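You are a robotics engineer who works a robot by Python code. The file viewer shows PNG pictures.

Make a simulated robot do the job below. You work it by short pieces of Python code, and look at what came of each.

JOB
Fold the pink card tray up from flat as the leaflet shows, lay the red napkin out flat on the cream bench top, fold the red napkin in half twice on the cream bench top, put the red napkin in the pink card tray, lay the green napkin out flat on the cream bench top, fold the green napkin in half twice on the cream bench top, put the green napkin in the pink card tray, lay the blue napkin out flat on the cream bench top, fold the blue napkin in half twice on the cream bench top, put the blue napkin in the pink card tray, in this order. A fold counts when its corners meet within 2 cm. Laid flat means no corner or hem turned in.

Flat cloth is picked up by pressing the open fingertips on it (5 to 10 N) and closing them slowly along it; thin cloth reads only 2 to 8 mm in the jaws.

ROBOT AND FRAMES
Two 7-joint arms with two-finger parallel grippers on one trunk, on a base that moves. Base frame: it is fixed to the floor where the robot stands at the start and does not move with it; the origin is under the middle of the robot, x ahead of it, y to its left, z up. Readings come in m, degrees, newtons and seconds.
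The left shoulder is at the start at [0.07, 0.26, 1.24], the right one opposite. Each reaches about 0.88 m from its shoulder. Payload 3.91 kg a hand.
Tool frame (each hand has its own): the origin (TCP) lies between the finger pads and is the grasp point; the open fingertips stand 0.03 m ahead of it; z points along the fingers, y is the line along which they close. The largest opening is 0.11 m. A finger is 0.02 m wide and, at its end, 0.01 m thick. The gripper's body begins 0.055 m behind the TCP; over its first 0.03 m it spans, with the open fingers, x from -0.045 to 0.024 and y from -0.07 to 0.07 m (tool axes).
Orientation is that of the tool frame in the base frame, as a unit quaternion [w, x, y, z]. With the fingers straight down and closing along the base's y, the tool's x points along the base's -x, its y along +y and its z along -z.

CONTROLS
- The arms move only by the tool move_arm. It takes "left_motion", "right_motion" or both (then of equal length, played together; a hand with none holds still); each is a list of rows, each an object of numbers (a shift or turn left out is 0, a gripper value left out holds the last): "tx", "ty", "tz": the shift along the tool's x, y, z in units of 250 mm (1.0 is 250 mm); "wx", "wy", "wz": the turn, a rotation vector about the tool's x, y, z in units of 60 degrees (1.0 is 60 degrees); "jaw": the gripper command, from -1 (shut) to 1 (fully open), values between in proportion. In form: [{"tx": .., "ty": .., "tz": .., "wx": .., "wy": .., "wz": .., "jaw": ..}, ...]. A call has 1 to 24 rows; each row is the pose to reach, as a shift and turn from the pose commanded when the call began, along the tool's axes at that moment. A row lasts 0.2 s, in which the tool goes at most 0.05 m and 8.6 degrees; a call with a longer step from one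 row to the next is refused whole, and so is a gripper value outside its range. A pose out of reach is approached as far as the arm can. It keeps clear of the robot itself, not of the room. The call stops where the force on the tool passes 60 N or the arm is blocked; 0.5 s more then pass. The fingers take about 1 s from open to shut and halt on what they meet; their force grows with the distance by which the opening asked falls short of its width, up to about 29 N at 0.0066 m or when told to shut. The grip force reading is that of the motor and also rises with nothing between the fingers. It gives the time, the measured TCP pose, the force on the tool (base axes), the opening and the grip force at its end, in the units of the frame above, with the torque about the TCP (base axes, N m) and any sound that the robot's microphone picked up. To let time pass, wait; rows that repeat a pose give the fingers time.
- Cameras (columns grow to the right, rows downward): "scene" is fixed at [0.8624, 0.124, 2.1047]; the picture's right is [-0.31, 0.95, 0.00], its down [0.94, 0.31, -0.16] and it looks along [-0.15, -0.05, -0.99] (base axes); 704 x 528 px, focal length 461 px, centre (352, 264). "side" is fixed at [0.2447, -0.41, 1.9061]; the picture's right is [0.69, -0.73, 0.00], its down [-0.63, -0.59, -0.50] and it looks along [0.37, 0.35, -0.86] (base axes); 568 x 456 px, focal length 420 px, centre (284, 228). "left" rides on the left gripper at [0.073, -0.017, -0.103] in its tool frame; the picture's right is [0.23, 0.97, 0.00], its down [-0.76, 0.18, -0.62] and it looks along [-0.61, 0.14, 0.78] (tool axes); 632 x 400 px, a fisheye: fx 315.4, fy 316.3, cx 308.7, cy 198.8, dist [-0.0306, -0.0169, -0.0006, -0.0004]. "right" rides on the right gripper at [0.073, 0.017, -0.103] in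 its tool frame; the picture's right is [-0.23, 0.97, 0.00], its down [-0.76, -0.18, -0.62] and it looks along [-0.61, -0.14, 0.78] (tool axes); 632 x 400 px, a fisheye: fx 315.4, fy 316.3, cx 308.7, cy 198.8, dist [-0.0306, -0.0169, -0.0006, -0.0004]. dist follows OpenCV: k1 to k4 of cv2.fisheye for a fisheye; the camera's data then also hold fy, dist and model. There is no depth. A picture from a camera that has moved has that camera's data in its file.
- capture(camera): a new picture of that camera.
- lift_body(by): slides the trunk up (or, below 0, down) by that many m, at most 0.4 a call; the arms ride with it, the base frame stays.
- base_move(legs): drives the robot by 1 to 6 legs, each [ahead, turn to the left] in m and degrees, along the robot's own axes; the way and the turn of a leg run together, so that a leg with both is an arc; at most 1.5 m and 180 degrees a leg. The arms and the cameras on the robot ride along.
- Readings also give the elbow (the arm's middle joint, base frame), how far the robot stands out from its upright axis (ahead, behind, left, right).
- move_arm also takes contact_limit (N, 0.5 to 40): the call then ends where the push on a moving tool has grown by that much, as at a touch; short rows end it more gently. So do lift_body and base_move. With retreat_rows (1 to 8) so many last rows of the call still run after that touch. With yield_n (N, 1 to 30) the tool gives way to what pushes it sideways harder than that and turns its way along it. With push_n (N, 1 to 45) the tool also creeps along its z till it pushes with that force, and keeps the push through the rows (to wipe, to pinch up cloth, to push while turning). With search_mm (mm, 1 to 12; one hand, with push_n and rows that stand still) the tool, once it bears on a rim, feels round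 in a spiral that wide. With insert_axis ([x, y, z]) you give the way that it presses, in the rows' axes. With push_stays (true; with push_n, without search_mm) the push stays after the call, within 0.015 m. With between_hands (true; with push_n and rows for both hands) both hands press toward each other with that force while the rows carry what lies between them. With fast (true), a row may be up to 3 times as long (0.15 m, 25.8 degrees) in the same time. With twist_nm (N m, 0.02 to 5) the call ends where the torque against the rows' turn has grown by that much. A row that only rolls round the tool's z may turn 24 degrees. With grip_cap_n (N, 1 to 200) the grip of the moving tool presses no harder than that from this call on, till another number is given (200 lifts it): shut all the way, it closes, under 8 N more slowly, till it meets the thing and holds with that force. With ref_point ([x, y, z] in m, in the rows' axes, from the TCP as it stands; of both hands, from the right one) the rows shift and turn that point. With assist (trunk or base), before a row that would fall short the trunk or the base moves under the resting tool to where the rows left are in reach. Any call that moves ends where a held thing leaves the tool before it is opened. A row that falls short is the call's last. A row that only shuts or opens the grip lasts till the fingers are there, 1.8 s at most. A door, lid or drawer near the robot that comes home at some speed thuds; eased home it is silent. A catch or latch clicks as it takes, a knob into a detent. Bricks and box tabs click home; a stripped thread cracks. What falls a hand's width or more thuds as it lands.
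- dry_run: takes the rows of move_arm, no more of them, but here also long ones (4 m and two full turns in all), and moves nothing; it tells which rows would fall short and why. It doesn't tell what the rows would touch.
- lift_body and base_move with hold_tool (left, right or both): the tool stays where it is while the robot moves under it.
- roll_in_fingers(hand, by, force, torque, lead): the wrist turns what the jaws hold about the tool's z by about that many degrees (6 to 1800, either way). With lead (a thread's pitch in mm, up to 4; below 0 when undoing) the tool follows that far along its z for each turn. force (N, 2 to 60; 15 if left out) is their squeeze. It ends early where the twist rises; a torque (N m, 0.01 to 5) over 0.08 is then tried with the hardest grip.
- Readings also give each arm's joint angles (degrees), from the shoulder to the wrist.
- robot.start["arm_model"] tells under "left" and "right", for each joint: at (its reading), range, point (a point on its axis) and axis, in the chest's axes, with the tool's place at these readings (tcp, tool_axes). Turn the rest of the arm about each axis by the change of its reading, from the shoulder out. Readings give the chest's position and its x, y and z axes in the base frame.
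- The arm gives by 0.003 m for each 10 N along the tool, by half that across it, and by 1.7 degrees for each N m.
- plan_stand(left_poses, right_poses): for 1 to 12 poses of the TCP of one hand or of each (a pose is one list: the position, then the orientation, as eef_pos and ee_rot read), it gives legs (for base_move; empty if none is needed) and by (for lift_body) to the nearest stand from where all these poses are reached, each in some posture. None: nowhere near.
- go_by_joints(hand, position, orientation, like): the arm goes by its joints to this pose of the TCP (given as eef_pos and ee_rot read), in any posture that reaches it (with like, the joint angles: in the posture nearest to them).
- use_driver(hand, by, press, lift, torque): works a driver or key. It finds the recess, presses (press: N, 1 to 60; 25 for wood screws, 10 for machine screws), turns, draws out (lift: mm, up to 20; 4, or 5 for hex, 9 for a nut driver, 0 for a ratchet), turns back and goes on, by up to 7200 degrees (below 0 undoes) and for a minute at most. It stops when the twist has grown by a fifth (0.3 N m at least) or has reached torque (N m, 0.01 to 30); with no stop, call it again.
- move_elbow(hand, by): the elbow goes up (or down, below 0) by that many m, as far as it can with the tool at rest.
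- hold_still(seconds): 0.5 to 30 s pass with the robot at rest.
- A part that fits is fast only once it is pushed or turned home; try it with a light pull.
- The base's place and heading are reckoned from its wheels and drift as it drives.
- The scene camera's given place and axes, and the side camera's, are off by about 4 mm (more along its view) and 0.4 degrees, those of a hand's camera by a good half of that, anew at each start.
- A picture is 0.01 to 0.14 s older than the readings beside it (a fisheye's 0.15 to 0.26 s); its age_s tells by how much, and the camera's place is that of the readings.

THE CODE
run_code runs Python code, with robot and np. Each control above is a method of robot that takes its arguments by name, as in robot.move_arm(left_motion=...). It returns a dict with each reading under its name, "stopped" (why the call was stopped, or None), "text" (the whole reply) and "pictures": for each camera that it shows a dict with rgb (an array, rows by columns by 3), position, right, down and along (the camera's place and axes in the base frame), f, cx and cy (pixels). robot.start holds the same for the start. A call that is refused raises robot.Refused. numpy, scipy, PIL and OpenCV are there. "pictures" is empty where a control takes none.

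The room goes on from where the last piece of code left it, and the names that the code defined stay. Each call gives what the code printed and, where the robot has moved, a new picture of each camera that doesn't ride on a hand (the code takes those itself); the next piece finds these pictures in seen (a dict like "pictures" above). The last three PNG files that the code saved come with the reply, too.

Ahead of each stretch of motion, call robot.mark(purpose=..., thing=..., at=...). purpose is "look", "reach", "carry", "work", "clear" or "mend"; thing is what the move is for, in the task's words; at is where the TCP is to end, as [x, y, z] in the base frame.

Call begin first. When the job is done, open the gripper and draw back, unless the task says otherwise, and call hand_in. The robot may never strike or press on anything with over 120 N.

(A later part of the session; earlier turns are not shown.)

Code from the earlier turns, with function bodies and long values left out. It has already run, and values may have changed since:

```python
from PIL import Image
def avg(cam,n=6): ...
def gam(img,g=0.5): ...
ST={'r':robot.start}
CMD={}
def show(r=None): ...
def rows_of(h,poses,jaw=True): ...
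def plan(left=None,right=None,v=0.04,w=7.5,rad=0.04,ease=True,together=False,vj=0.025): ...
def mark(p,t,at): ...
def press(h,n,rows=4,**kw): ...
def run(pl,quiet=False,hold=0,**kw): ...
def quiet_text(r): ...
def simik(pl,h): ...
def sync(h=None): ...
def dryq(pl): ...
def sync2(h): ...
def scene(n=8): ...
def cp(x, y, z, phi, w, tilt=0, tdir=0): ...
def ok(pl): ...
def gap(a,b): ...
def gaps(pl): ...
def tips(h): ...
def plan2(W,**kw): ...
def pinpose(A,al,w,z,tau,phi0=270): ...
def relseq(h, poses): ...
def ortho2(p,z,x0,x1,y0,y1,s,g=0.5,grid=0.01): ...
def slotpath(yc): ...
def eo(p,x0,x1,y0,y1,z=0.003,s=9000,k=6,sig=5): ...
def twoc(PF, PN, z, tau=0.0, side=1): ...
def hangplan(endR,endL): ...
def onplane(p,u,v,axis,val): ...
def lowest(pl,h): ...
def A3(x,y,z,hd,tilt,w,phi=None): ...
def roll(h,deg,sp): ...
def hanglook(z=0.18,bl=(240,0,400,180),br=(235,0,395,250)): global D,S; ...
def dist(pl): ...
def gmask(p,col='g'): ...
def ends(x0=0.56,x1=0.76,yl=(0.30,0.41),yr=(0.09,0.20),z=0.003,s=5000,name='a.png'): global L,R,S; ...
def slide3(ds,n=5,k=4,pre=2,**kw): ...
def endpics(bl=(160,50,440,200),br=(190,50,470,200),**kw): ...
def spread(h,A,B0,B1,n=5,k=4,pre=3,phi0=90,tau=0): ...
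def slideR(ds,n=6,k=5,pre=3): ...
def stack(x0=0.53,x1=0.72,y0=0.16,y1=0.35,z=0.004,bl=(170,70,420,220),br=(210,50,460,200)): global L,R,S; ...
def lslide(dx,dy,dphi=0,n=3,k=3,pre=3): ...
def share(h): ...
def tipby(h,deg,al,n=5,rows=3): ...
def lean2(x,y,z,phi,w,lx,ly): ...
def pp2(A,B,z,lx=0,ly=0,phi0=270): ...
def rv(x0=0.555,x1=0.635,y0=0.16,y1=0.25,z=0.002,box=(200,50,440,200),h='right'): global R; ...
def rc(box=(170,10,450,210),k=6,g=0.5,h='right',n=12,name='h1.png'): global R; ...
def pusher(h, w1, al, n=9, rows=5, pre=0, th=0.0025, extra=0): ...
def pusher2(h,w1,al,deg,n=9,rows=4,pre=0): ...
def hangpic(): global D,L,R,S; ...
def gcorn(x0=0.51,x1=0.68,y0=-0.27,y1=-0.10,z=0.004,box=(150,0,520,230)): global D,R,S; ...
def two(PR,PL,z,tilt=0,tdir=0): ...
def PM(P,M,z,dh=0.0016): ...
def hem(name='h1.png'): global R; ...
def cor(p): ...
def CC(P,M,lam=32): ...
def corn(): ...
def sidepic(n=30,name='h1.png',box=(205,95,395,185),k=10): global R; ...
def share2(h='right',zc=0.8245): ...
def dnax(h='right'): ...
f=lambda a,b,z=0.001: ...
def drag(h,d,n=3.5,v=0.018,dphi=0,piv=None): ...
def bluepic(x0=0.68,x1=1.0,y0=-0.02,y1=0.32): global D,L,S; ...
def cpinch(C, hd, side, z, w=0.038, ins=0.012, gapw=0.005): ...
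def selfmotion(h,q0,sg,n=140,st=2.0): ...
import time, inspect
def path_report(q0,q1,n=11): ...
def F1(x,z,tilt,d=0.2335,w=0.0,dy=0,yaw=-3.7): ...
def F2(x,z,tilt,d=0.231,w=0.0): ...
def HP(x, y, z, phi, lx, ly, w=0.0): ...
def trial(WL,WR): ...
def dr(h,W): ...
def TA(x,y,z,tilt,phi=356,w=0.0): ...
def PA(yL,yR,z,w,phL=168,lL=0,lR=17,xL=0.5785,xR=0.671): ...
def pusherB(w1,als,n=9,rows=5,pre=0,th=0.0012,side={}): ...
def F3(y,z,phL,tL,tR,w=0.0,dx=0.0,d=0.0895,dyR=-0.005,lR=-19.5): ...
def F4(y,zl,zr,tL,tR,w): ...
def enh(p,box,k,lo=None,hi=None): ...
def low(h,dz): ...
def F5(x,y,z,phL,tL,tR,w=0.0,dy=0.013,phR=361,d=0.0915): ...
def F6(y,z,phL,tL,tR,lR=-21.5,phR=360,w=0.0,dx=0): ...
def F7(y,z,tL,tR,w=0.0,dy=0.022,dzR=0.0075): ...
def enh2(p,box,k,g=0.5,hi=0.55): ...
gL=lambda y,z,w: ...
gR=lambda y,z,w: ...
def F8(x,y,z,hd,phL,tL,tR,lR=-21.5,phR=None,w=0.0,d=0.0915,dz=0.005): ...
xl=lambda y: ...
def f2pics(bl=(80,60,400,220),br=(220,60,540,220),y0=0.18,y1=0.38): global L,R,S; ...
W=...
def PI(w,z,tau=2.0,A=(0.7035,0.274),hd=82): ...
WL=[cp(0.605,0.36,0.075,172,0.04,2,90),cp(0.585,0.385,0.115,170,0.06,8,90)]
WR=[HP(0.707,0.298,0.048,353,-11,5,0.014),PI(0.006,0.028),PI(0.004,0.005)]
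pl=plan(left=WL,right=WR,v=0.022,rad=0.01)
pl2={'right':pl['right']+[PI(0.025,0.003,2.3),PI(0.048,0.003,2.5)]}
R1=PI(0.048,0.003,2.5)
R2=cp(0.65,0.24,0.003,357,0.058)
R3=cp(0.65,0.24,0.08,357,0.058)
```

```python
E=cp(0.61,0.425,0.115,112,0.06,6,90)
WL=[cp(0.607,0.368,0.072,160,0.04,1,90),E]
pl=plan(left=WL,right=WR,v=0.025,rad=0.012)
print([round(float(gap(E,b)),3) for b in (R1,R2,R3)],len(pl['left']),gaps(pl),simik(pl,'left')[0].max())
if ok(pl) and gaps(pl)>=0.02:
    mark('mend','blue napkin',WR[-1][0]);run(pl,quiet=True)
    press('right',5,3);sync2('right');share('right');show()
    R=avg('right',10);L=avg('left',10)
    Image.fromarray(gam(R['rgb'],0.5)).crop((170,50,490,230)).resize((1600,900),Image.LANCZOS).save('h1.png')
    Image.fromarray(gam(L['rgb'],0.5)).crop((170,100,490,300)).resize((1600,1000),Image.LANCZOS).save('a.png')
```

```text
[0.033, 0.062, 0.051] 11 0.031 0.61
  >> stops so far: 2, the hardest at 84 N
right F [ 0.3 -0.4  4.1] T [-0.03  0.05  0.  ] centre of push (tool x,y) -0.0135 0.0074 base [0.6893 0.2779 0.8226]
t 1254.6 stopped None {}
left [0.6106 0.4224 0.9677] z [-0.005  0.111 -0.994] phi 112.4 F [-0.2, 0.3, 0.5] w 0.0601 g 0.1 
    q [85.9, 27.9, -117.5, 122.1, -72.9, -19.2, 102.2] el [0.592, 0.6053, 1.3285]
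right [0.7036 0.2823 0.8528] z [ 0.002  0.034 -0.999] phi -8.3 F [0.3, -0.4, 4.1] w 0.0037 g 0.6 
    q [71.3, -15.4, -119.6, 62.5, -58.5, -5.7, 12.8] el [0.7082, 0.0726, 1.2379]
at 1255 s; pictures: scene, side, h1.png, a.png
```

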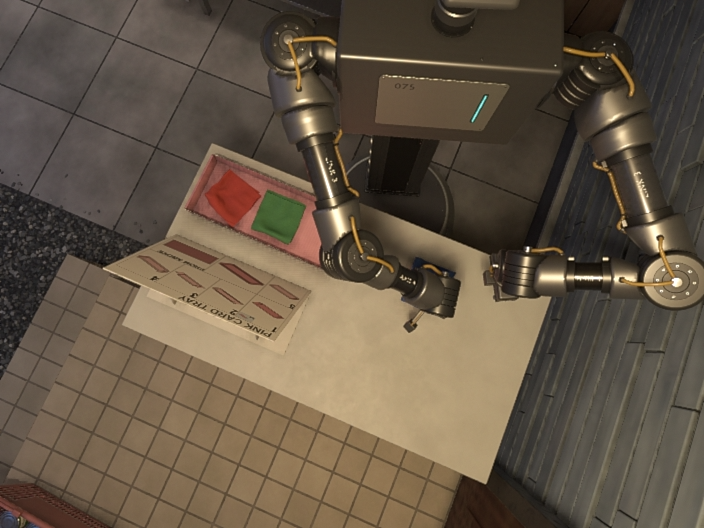

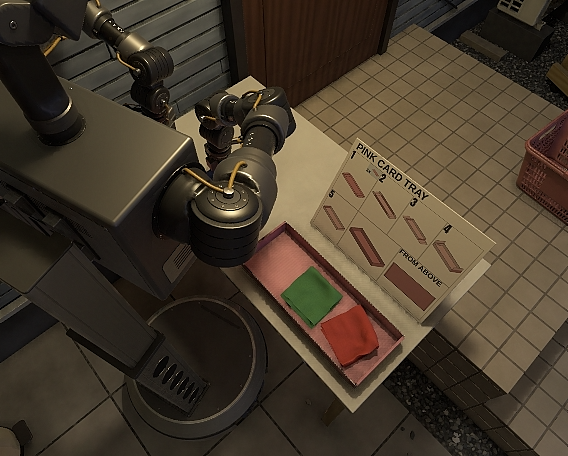

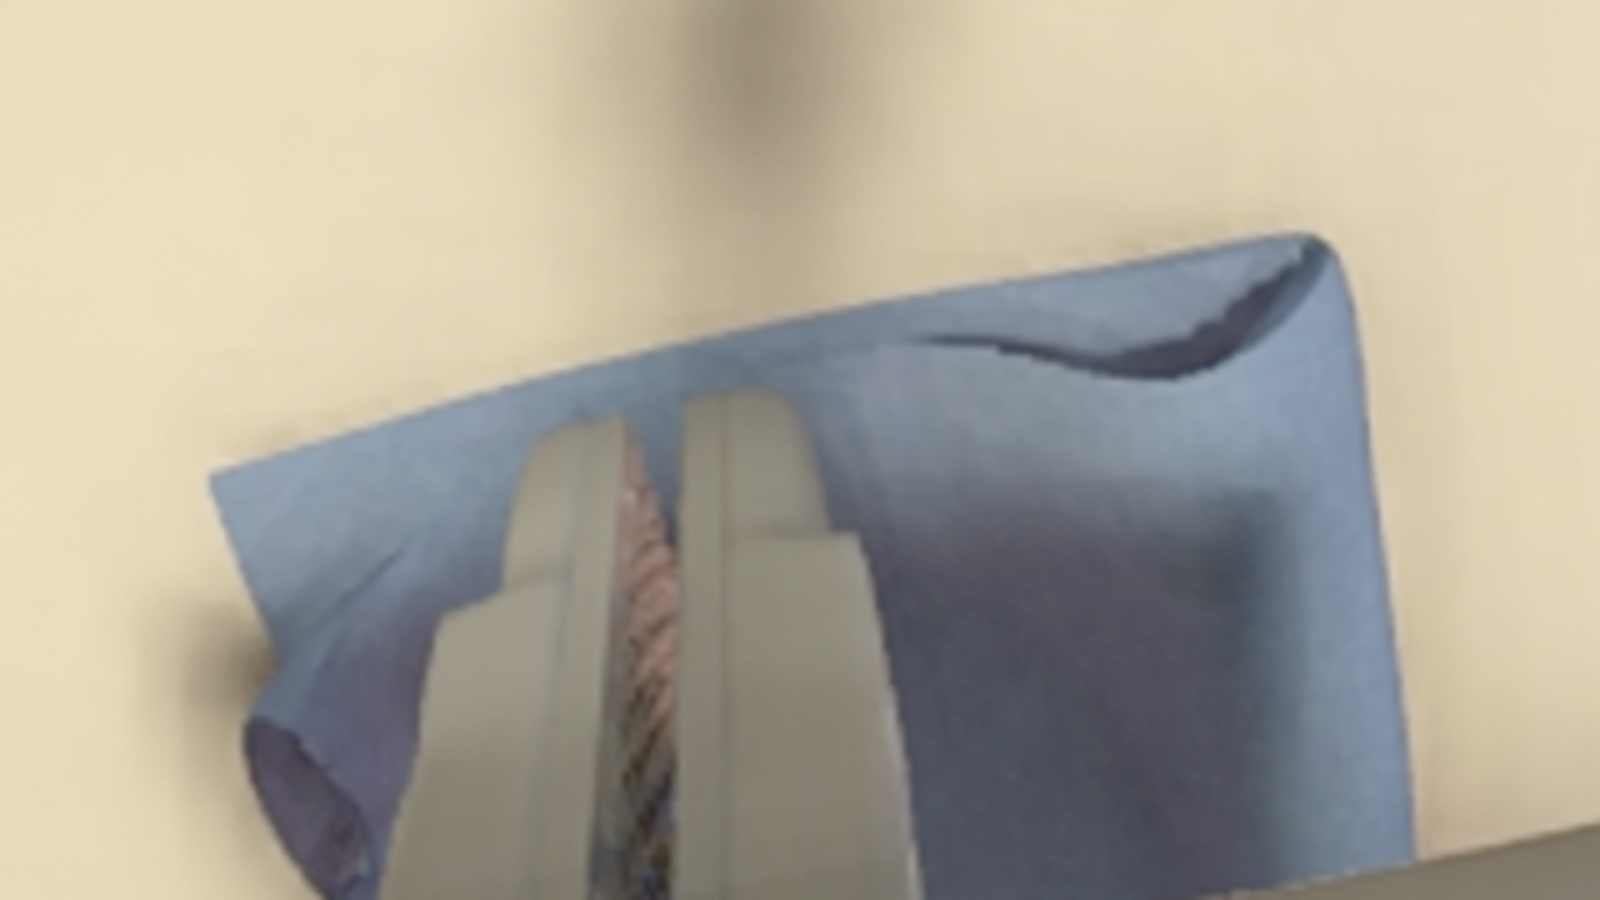

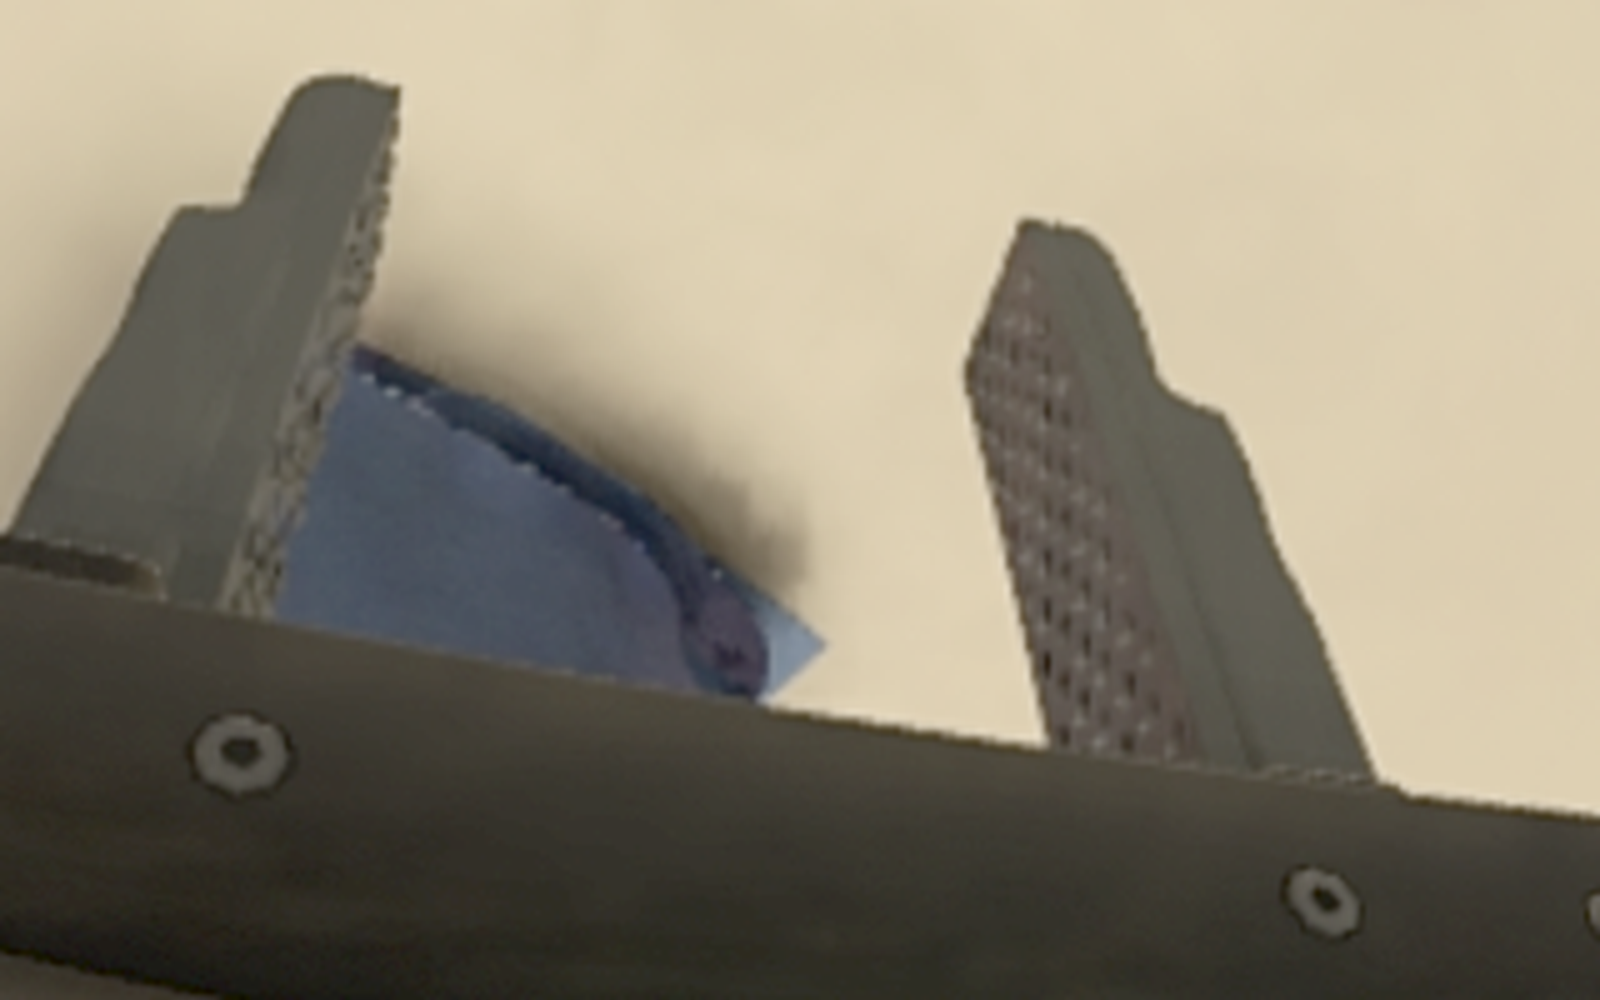

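```python
P=[PI(0.004,0.003,2.0)]+[PI(w,0.003,t) for w,t in ((0.012,2.2),(0.021,2.2),(0.030,2.0),(0.038,1.8),(0.044,1.6))]
seq=relseq('right',P)
r=robot.move_arm(right_motion=rows_of('right',seq+[seq[-1]]),push_n=5);ST['r']=r;CMD['right'][2]=0.044;sync2('right');print(quiet_text(r))
share('right');show()
R=avg('right',10);L=avg('left',10)
Image.fromarray(gam(R['rgb'],0.5)).crop((200,50,520,230)).resize((1600,900),Image.LANCZOS).save('h1.png')
Image.fromarray(gam(L['rgb'],0.5)).crop((220,150,380,260)).resize((1440,990),Image.LANCZOS).save('a.png')
```

```text
[]
right F [-0.3 -1.9  4.2] T [-0.12  0.04  0.  ] centre of push (tool x,y) -0.0052 0.0164 base [0.6993 0.2853 0.8231]
t 1256.4 stopped None {}
left [0.6105 0.4223 0.9674] z [-0.005  0.111 -0.994] phi 112.4 F [-0.4, -0.3, 1.2] w 0.0601 g 0.1 
    q [85.9, 27.9, -117.5, 122.2, -73.0, -19.2, 102.3] el [0.592, 0.6053, 1.3285]
right [0.7066 0.3002 0.8534] z [ 0.005  0.02  -1.   ] phi -8.1 F [-0.3, -1.9, 4.2] w 0.0435 g 0.5 
    q [70.6, -19.6, -120.4, 55.0, -59.4, -2.5, 10.5] el [0.6907, 0.0948, 1.2355]
at 1256 s; pictures: scene, side, h1.png, a.png
```

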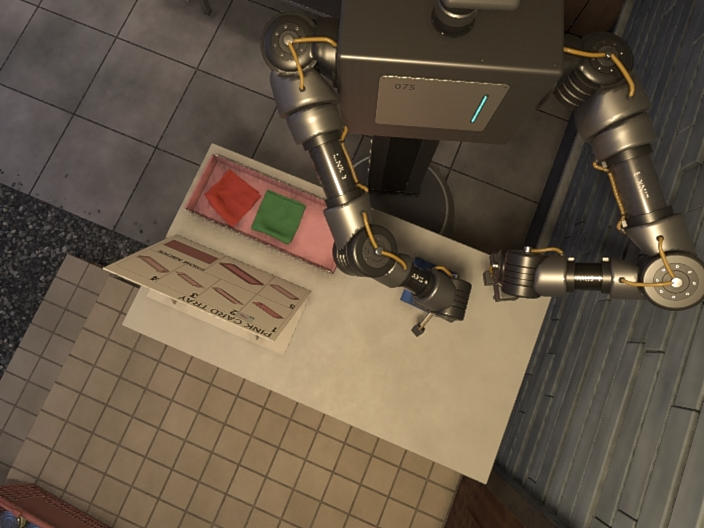

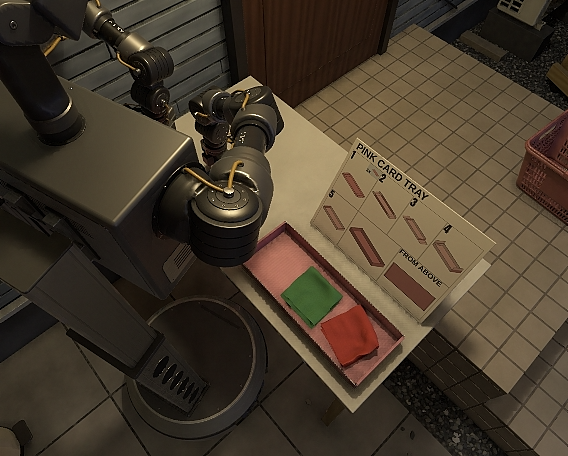

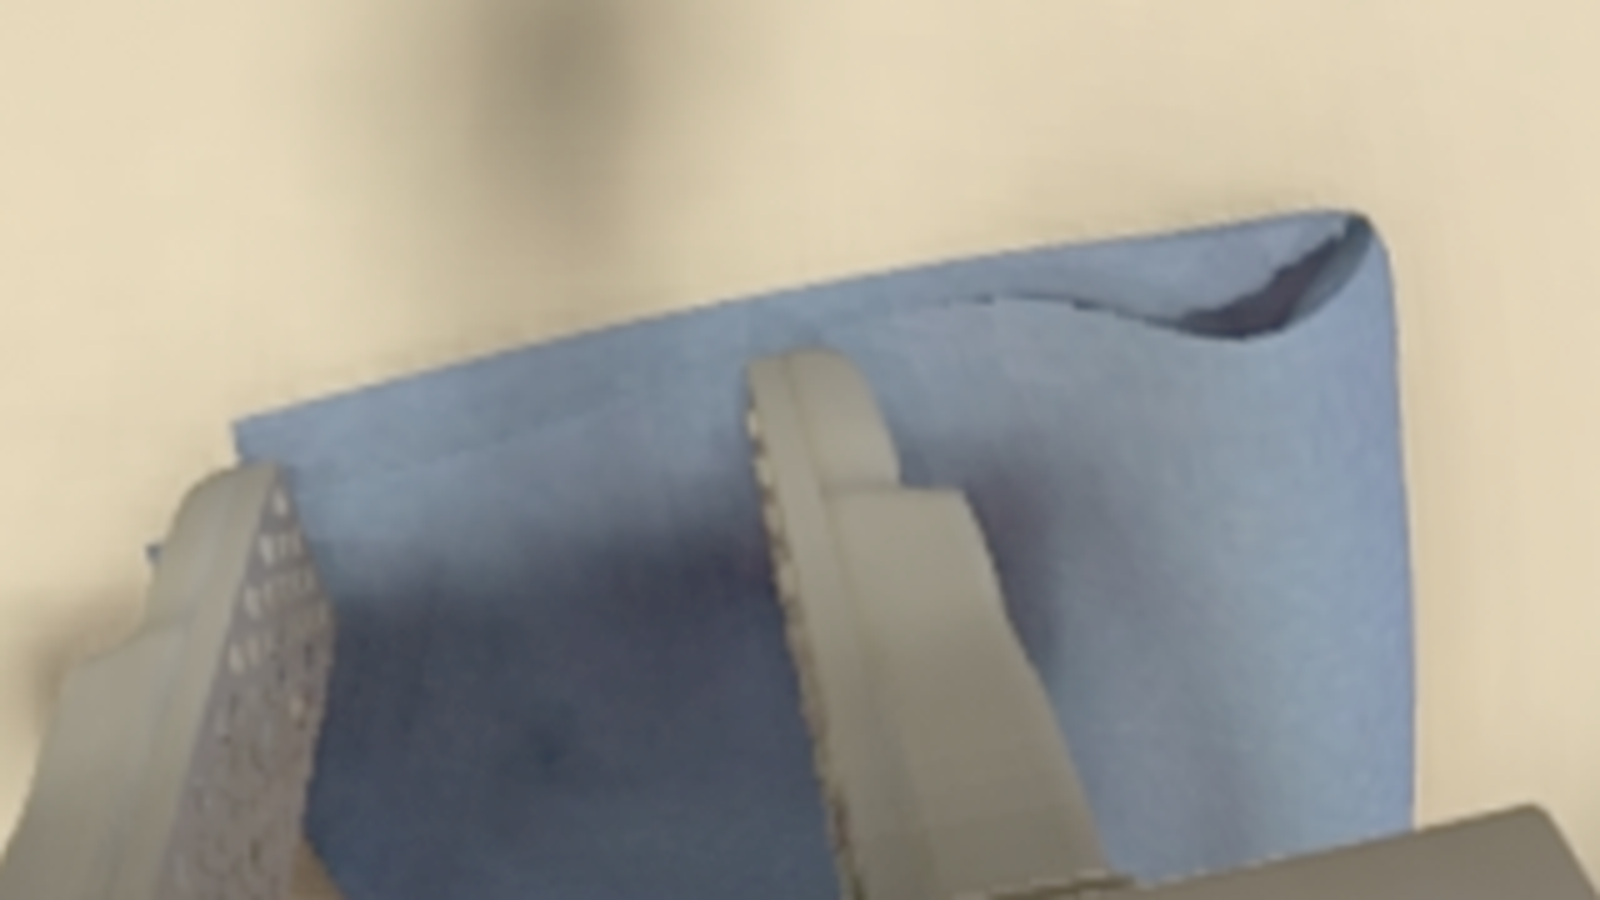

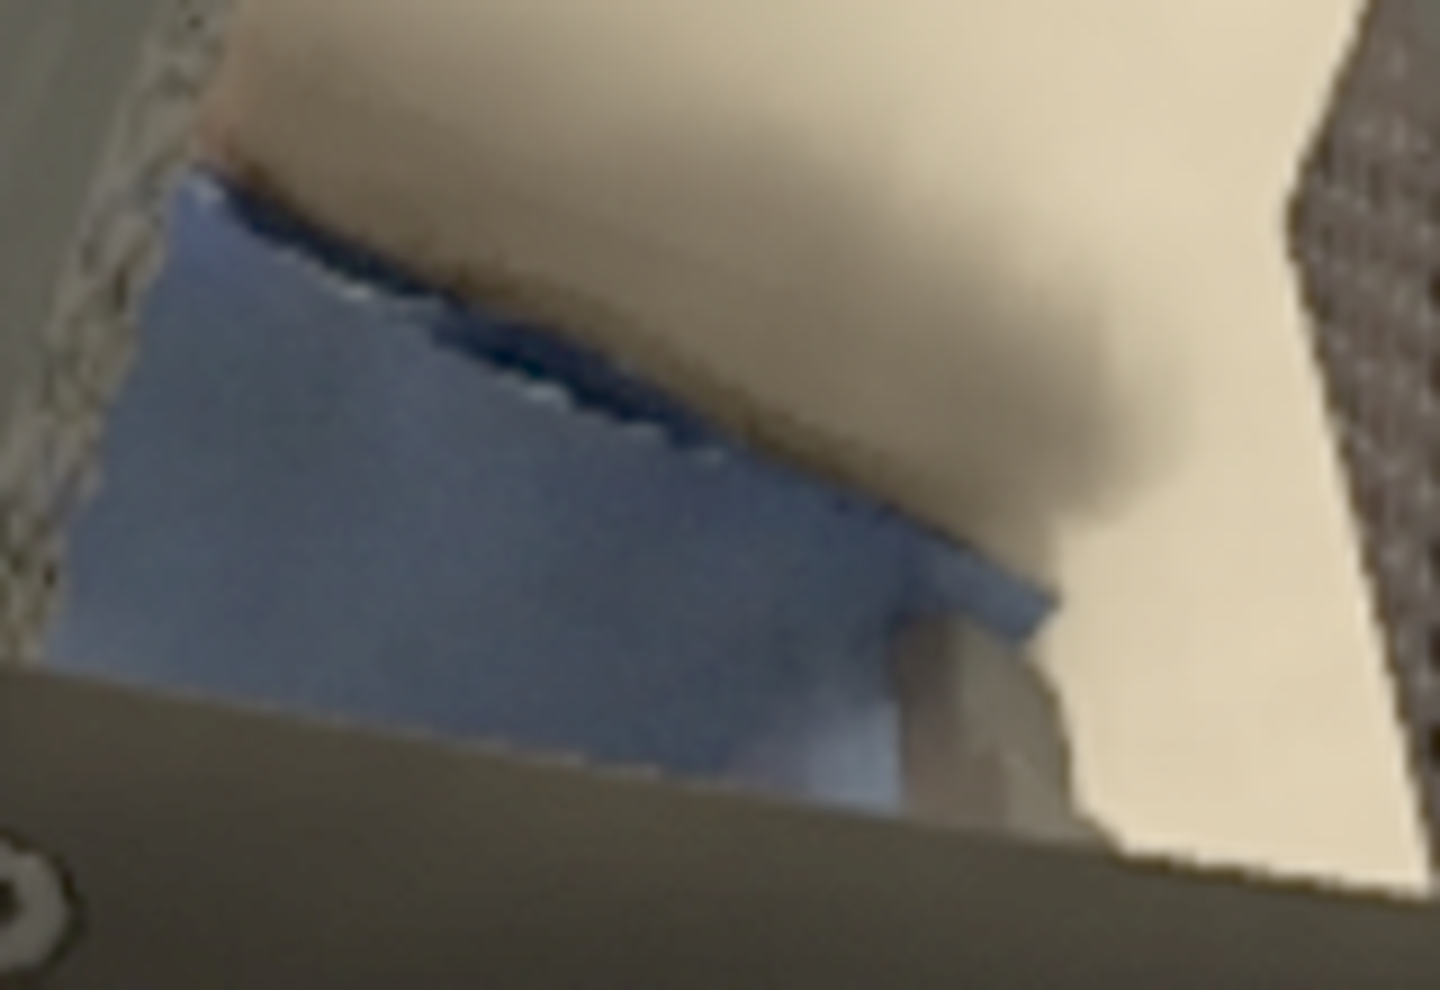

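```python
p,Rr,w=CMD['right']
WR=[(p+[0,0,0.03],Rr,0.046),cp(0.675,0.265,0.06,355,0.054),cp(0.652,0.243,0.055,357,0.058,-2,267)]
pl=plan(right=WR,v=0.028,rad=0.012)
print(min(gap(tuple(CMD['left']),b) for b in pl['right']))
if ok(pl):
    mark('reach','blue napkin',WR[-1][0]);run(pl)
    time.sleep(2.0)
    R=avg('right',16);L=avg('left',16);S=scene(10)
    ortho2(R,0.002,0.56,0.75,0.18,0.37,7500,0.5,0.01).save('a.png')
    a=Image.fromarray(gam(R['rgb'],0.5)).crop((110,50,430,250)).resize((1600,1000),Image.LANCZOS)
    b=Image.fromarray(gam(L['rgb'],0.5)).crop((200,150,360,250)).resize((1600,1000),Image.LANCZOS)
    im=Image.new('RGB',(1600,2000));im.paste(a,(0,0));im.paste(b,(0,1000));im.save('h1.png')
    ortho2(S,0.002,0.56,0.75,0.18,0.37,4500,0.55,0.01).save('c.png')
    print(R['position'],L['position'])
```

```text
0.029191271398080303
t 1258.0 stopped None {}
left [0.6106 0.4226 0.9674] z [-0.005  0.111 -0.994] phi 112.4 F [0.4, 1.0, -1.1] w 0.0601 g 0.0 
    q [86.0, 27.9, -117.5, 122.2, -73.0, -19.2, 102.3] el [0.592, 0.6053, 1.3285]
right [0.6527 0.243  0.9064] z [-0.001  0.042 -0.999] phi -3.4 F [-0.1, -0.5, 0.4] w 0.0577 g 0.1 
    q [74.1, -7.7, -111.1, 88.5, -68.4, -16.0, 22.9] el [0.738, 0.0268, 1.2542]
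[0.7224 0.2173 1.0102] [0.5676 0.4714 1.0762]
at 1258 s; pictures: scene, side, a.png, h1.png, c.png
```

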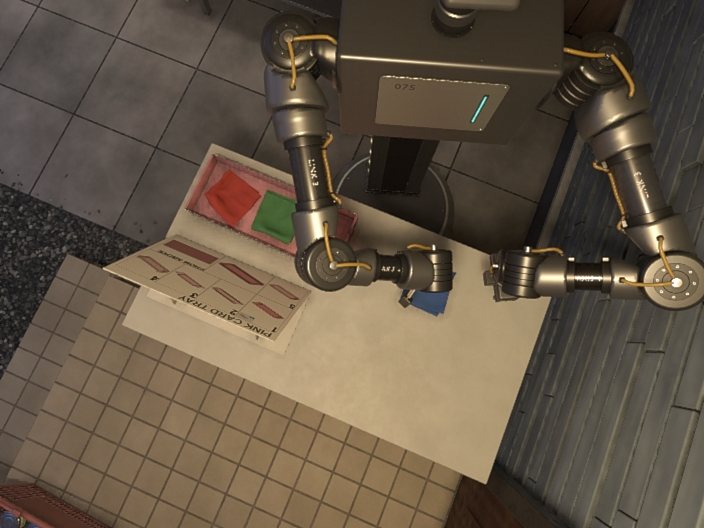

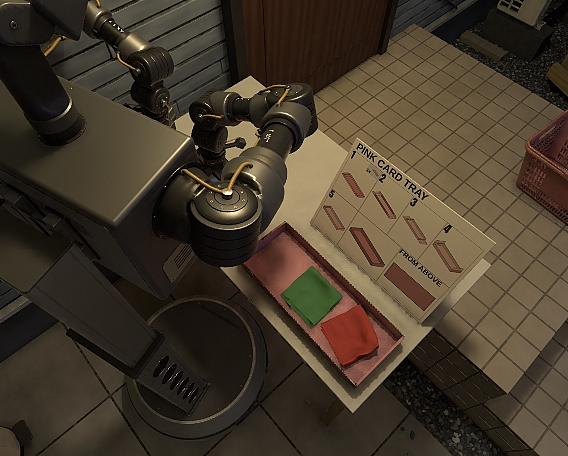

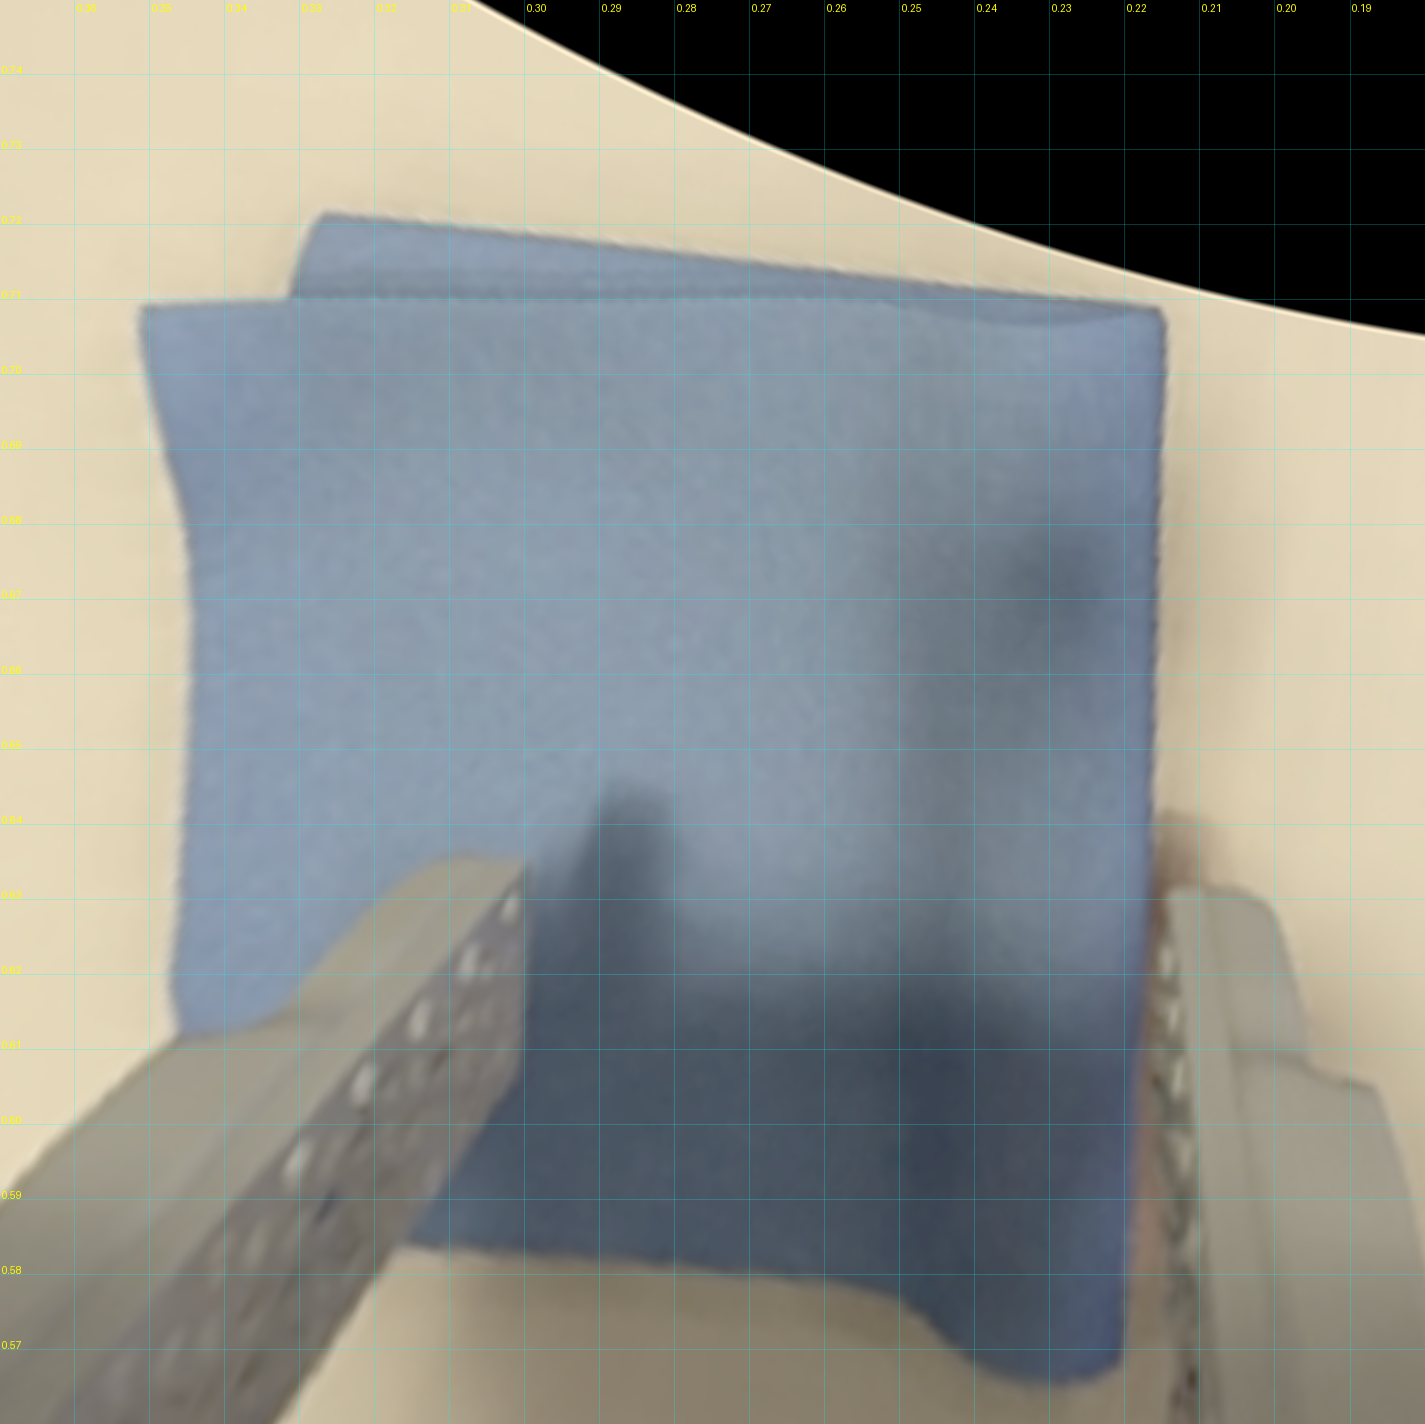

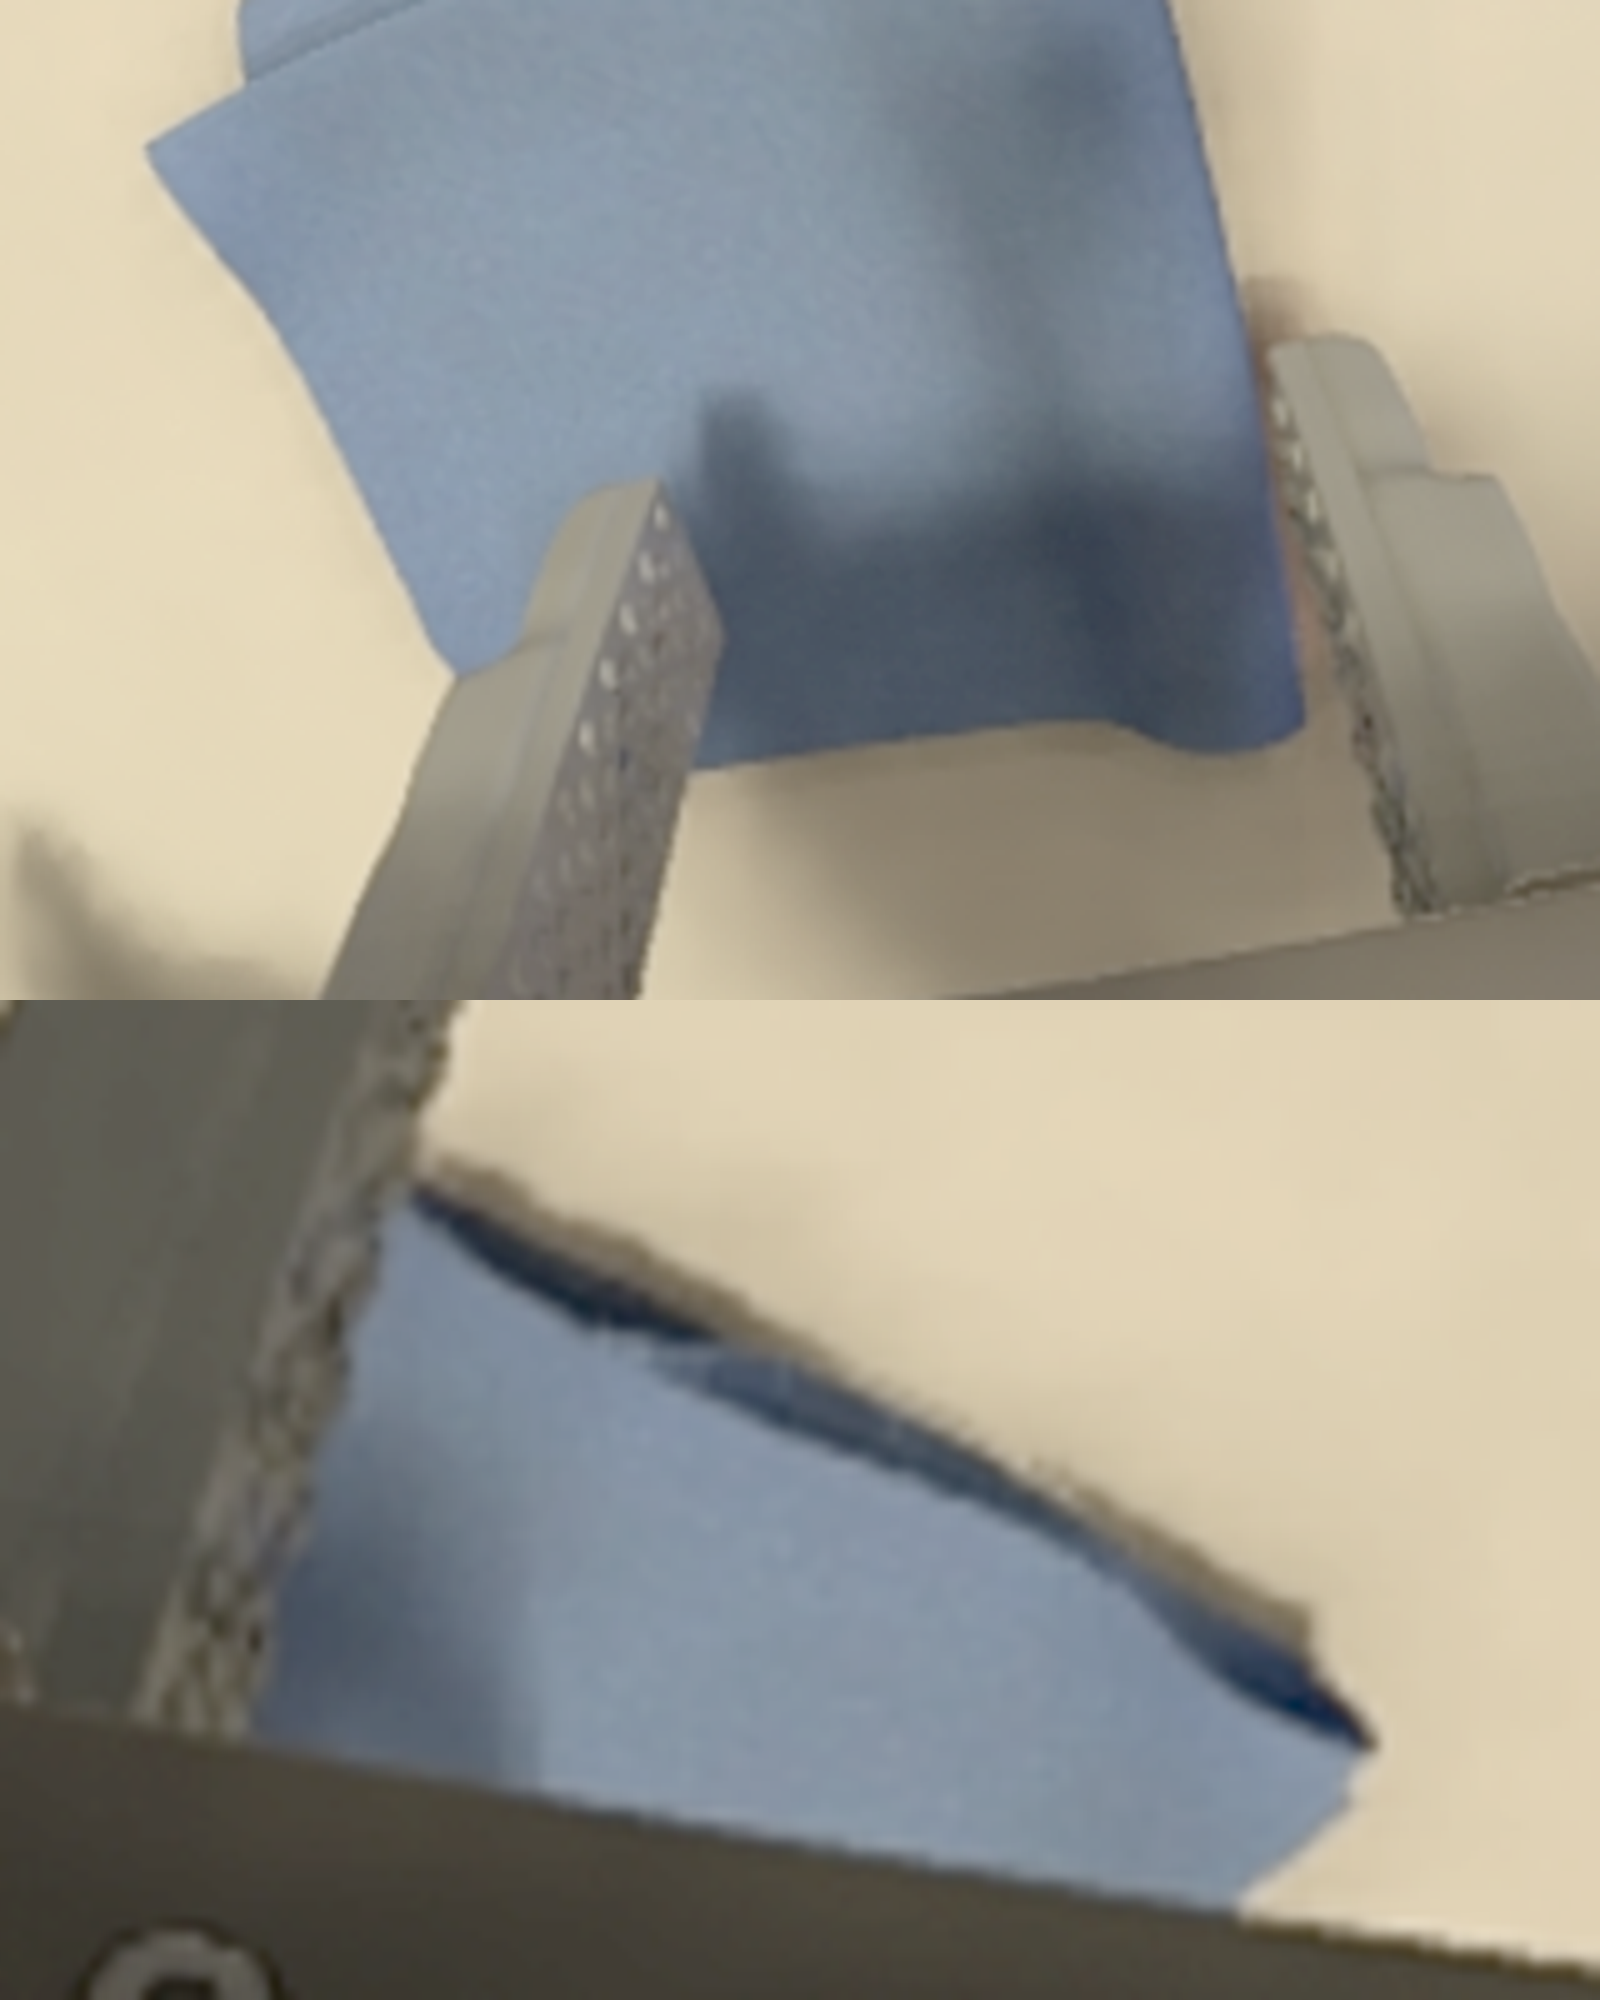

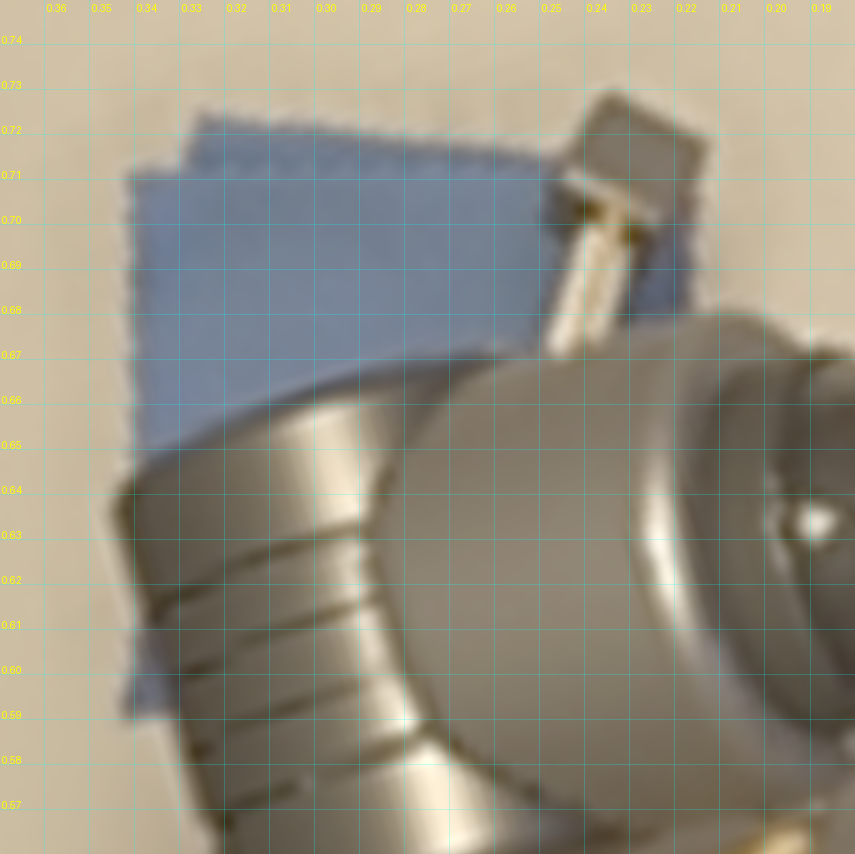

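```python
def PM2(P,M,z,dh=0.0016):
    P=np.array(P);M=np.array(M);d=M-P;g=np.linalg.norm(d)
    return pinpose(P,np.degrees(np.arctan2(d[1],d[0]))%360,g-0.015,z,np.degrees(np.arctan(dh/(g-0.008))),phi0=90)
Pp=(0.7235,0.316);M0=(0.699,0.260);M1=(0.7005,0.2465)
WR=[PM2(Pp,M0,0.035),PM2(Pp,M0,0.004)]
pl=plan(right=WR,v=0.025,rad=0.012)
print(dryq({'right':pl['right']+[PM2(Pp,M1,0.001)]}),min(gap(tuple(CMD['left']),b) for b in pl['right']))
if ok(pl):
    mark('mend','blue napkin',WR[-1][0]);run(pl,quiet=True)
    press('right',5,3);sync2('right');share('right');print(tips('right'))
    R=avg('right',10)
    Image.fromarray(gam(R['rgb'],0.5)).crop((170,50,490,230)).resize((1600,900),Image.LANCZOS).save('h1.png')
    ortho2(R,0.002,0.66,0.76,0.20,0.36,9000,0.5,0.01).save('a.png')
```

```text
every row is in reach 0.03153015710147665
  >> stops so far: 2, the hardest at 84 N
right F [0.6 1.1 5.5] T [ 0.16 -0.01 -0.06] centre of push (tool x,y) -0.0106 -0.0212 base [0.7115 0.3136 0.822 ]
[0.7127 0.29   0.8224]
at 1260 s; pictures: scene, side, h1.png, a.png
```

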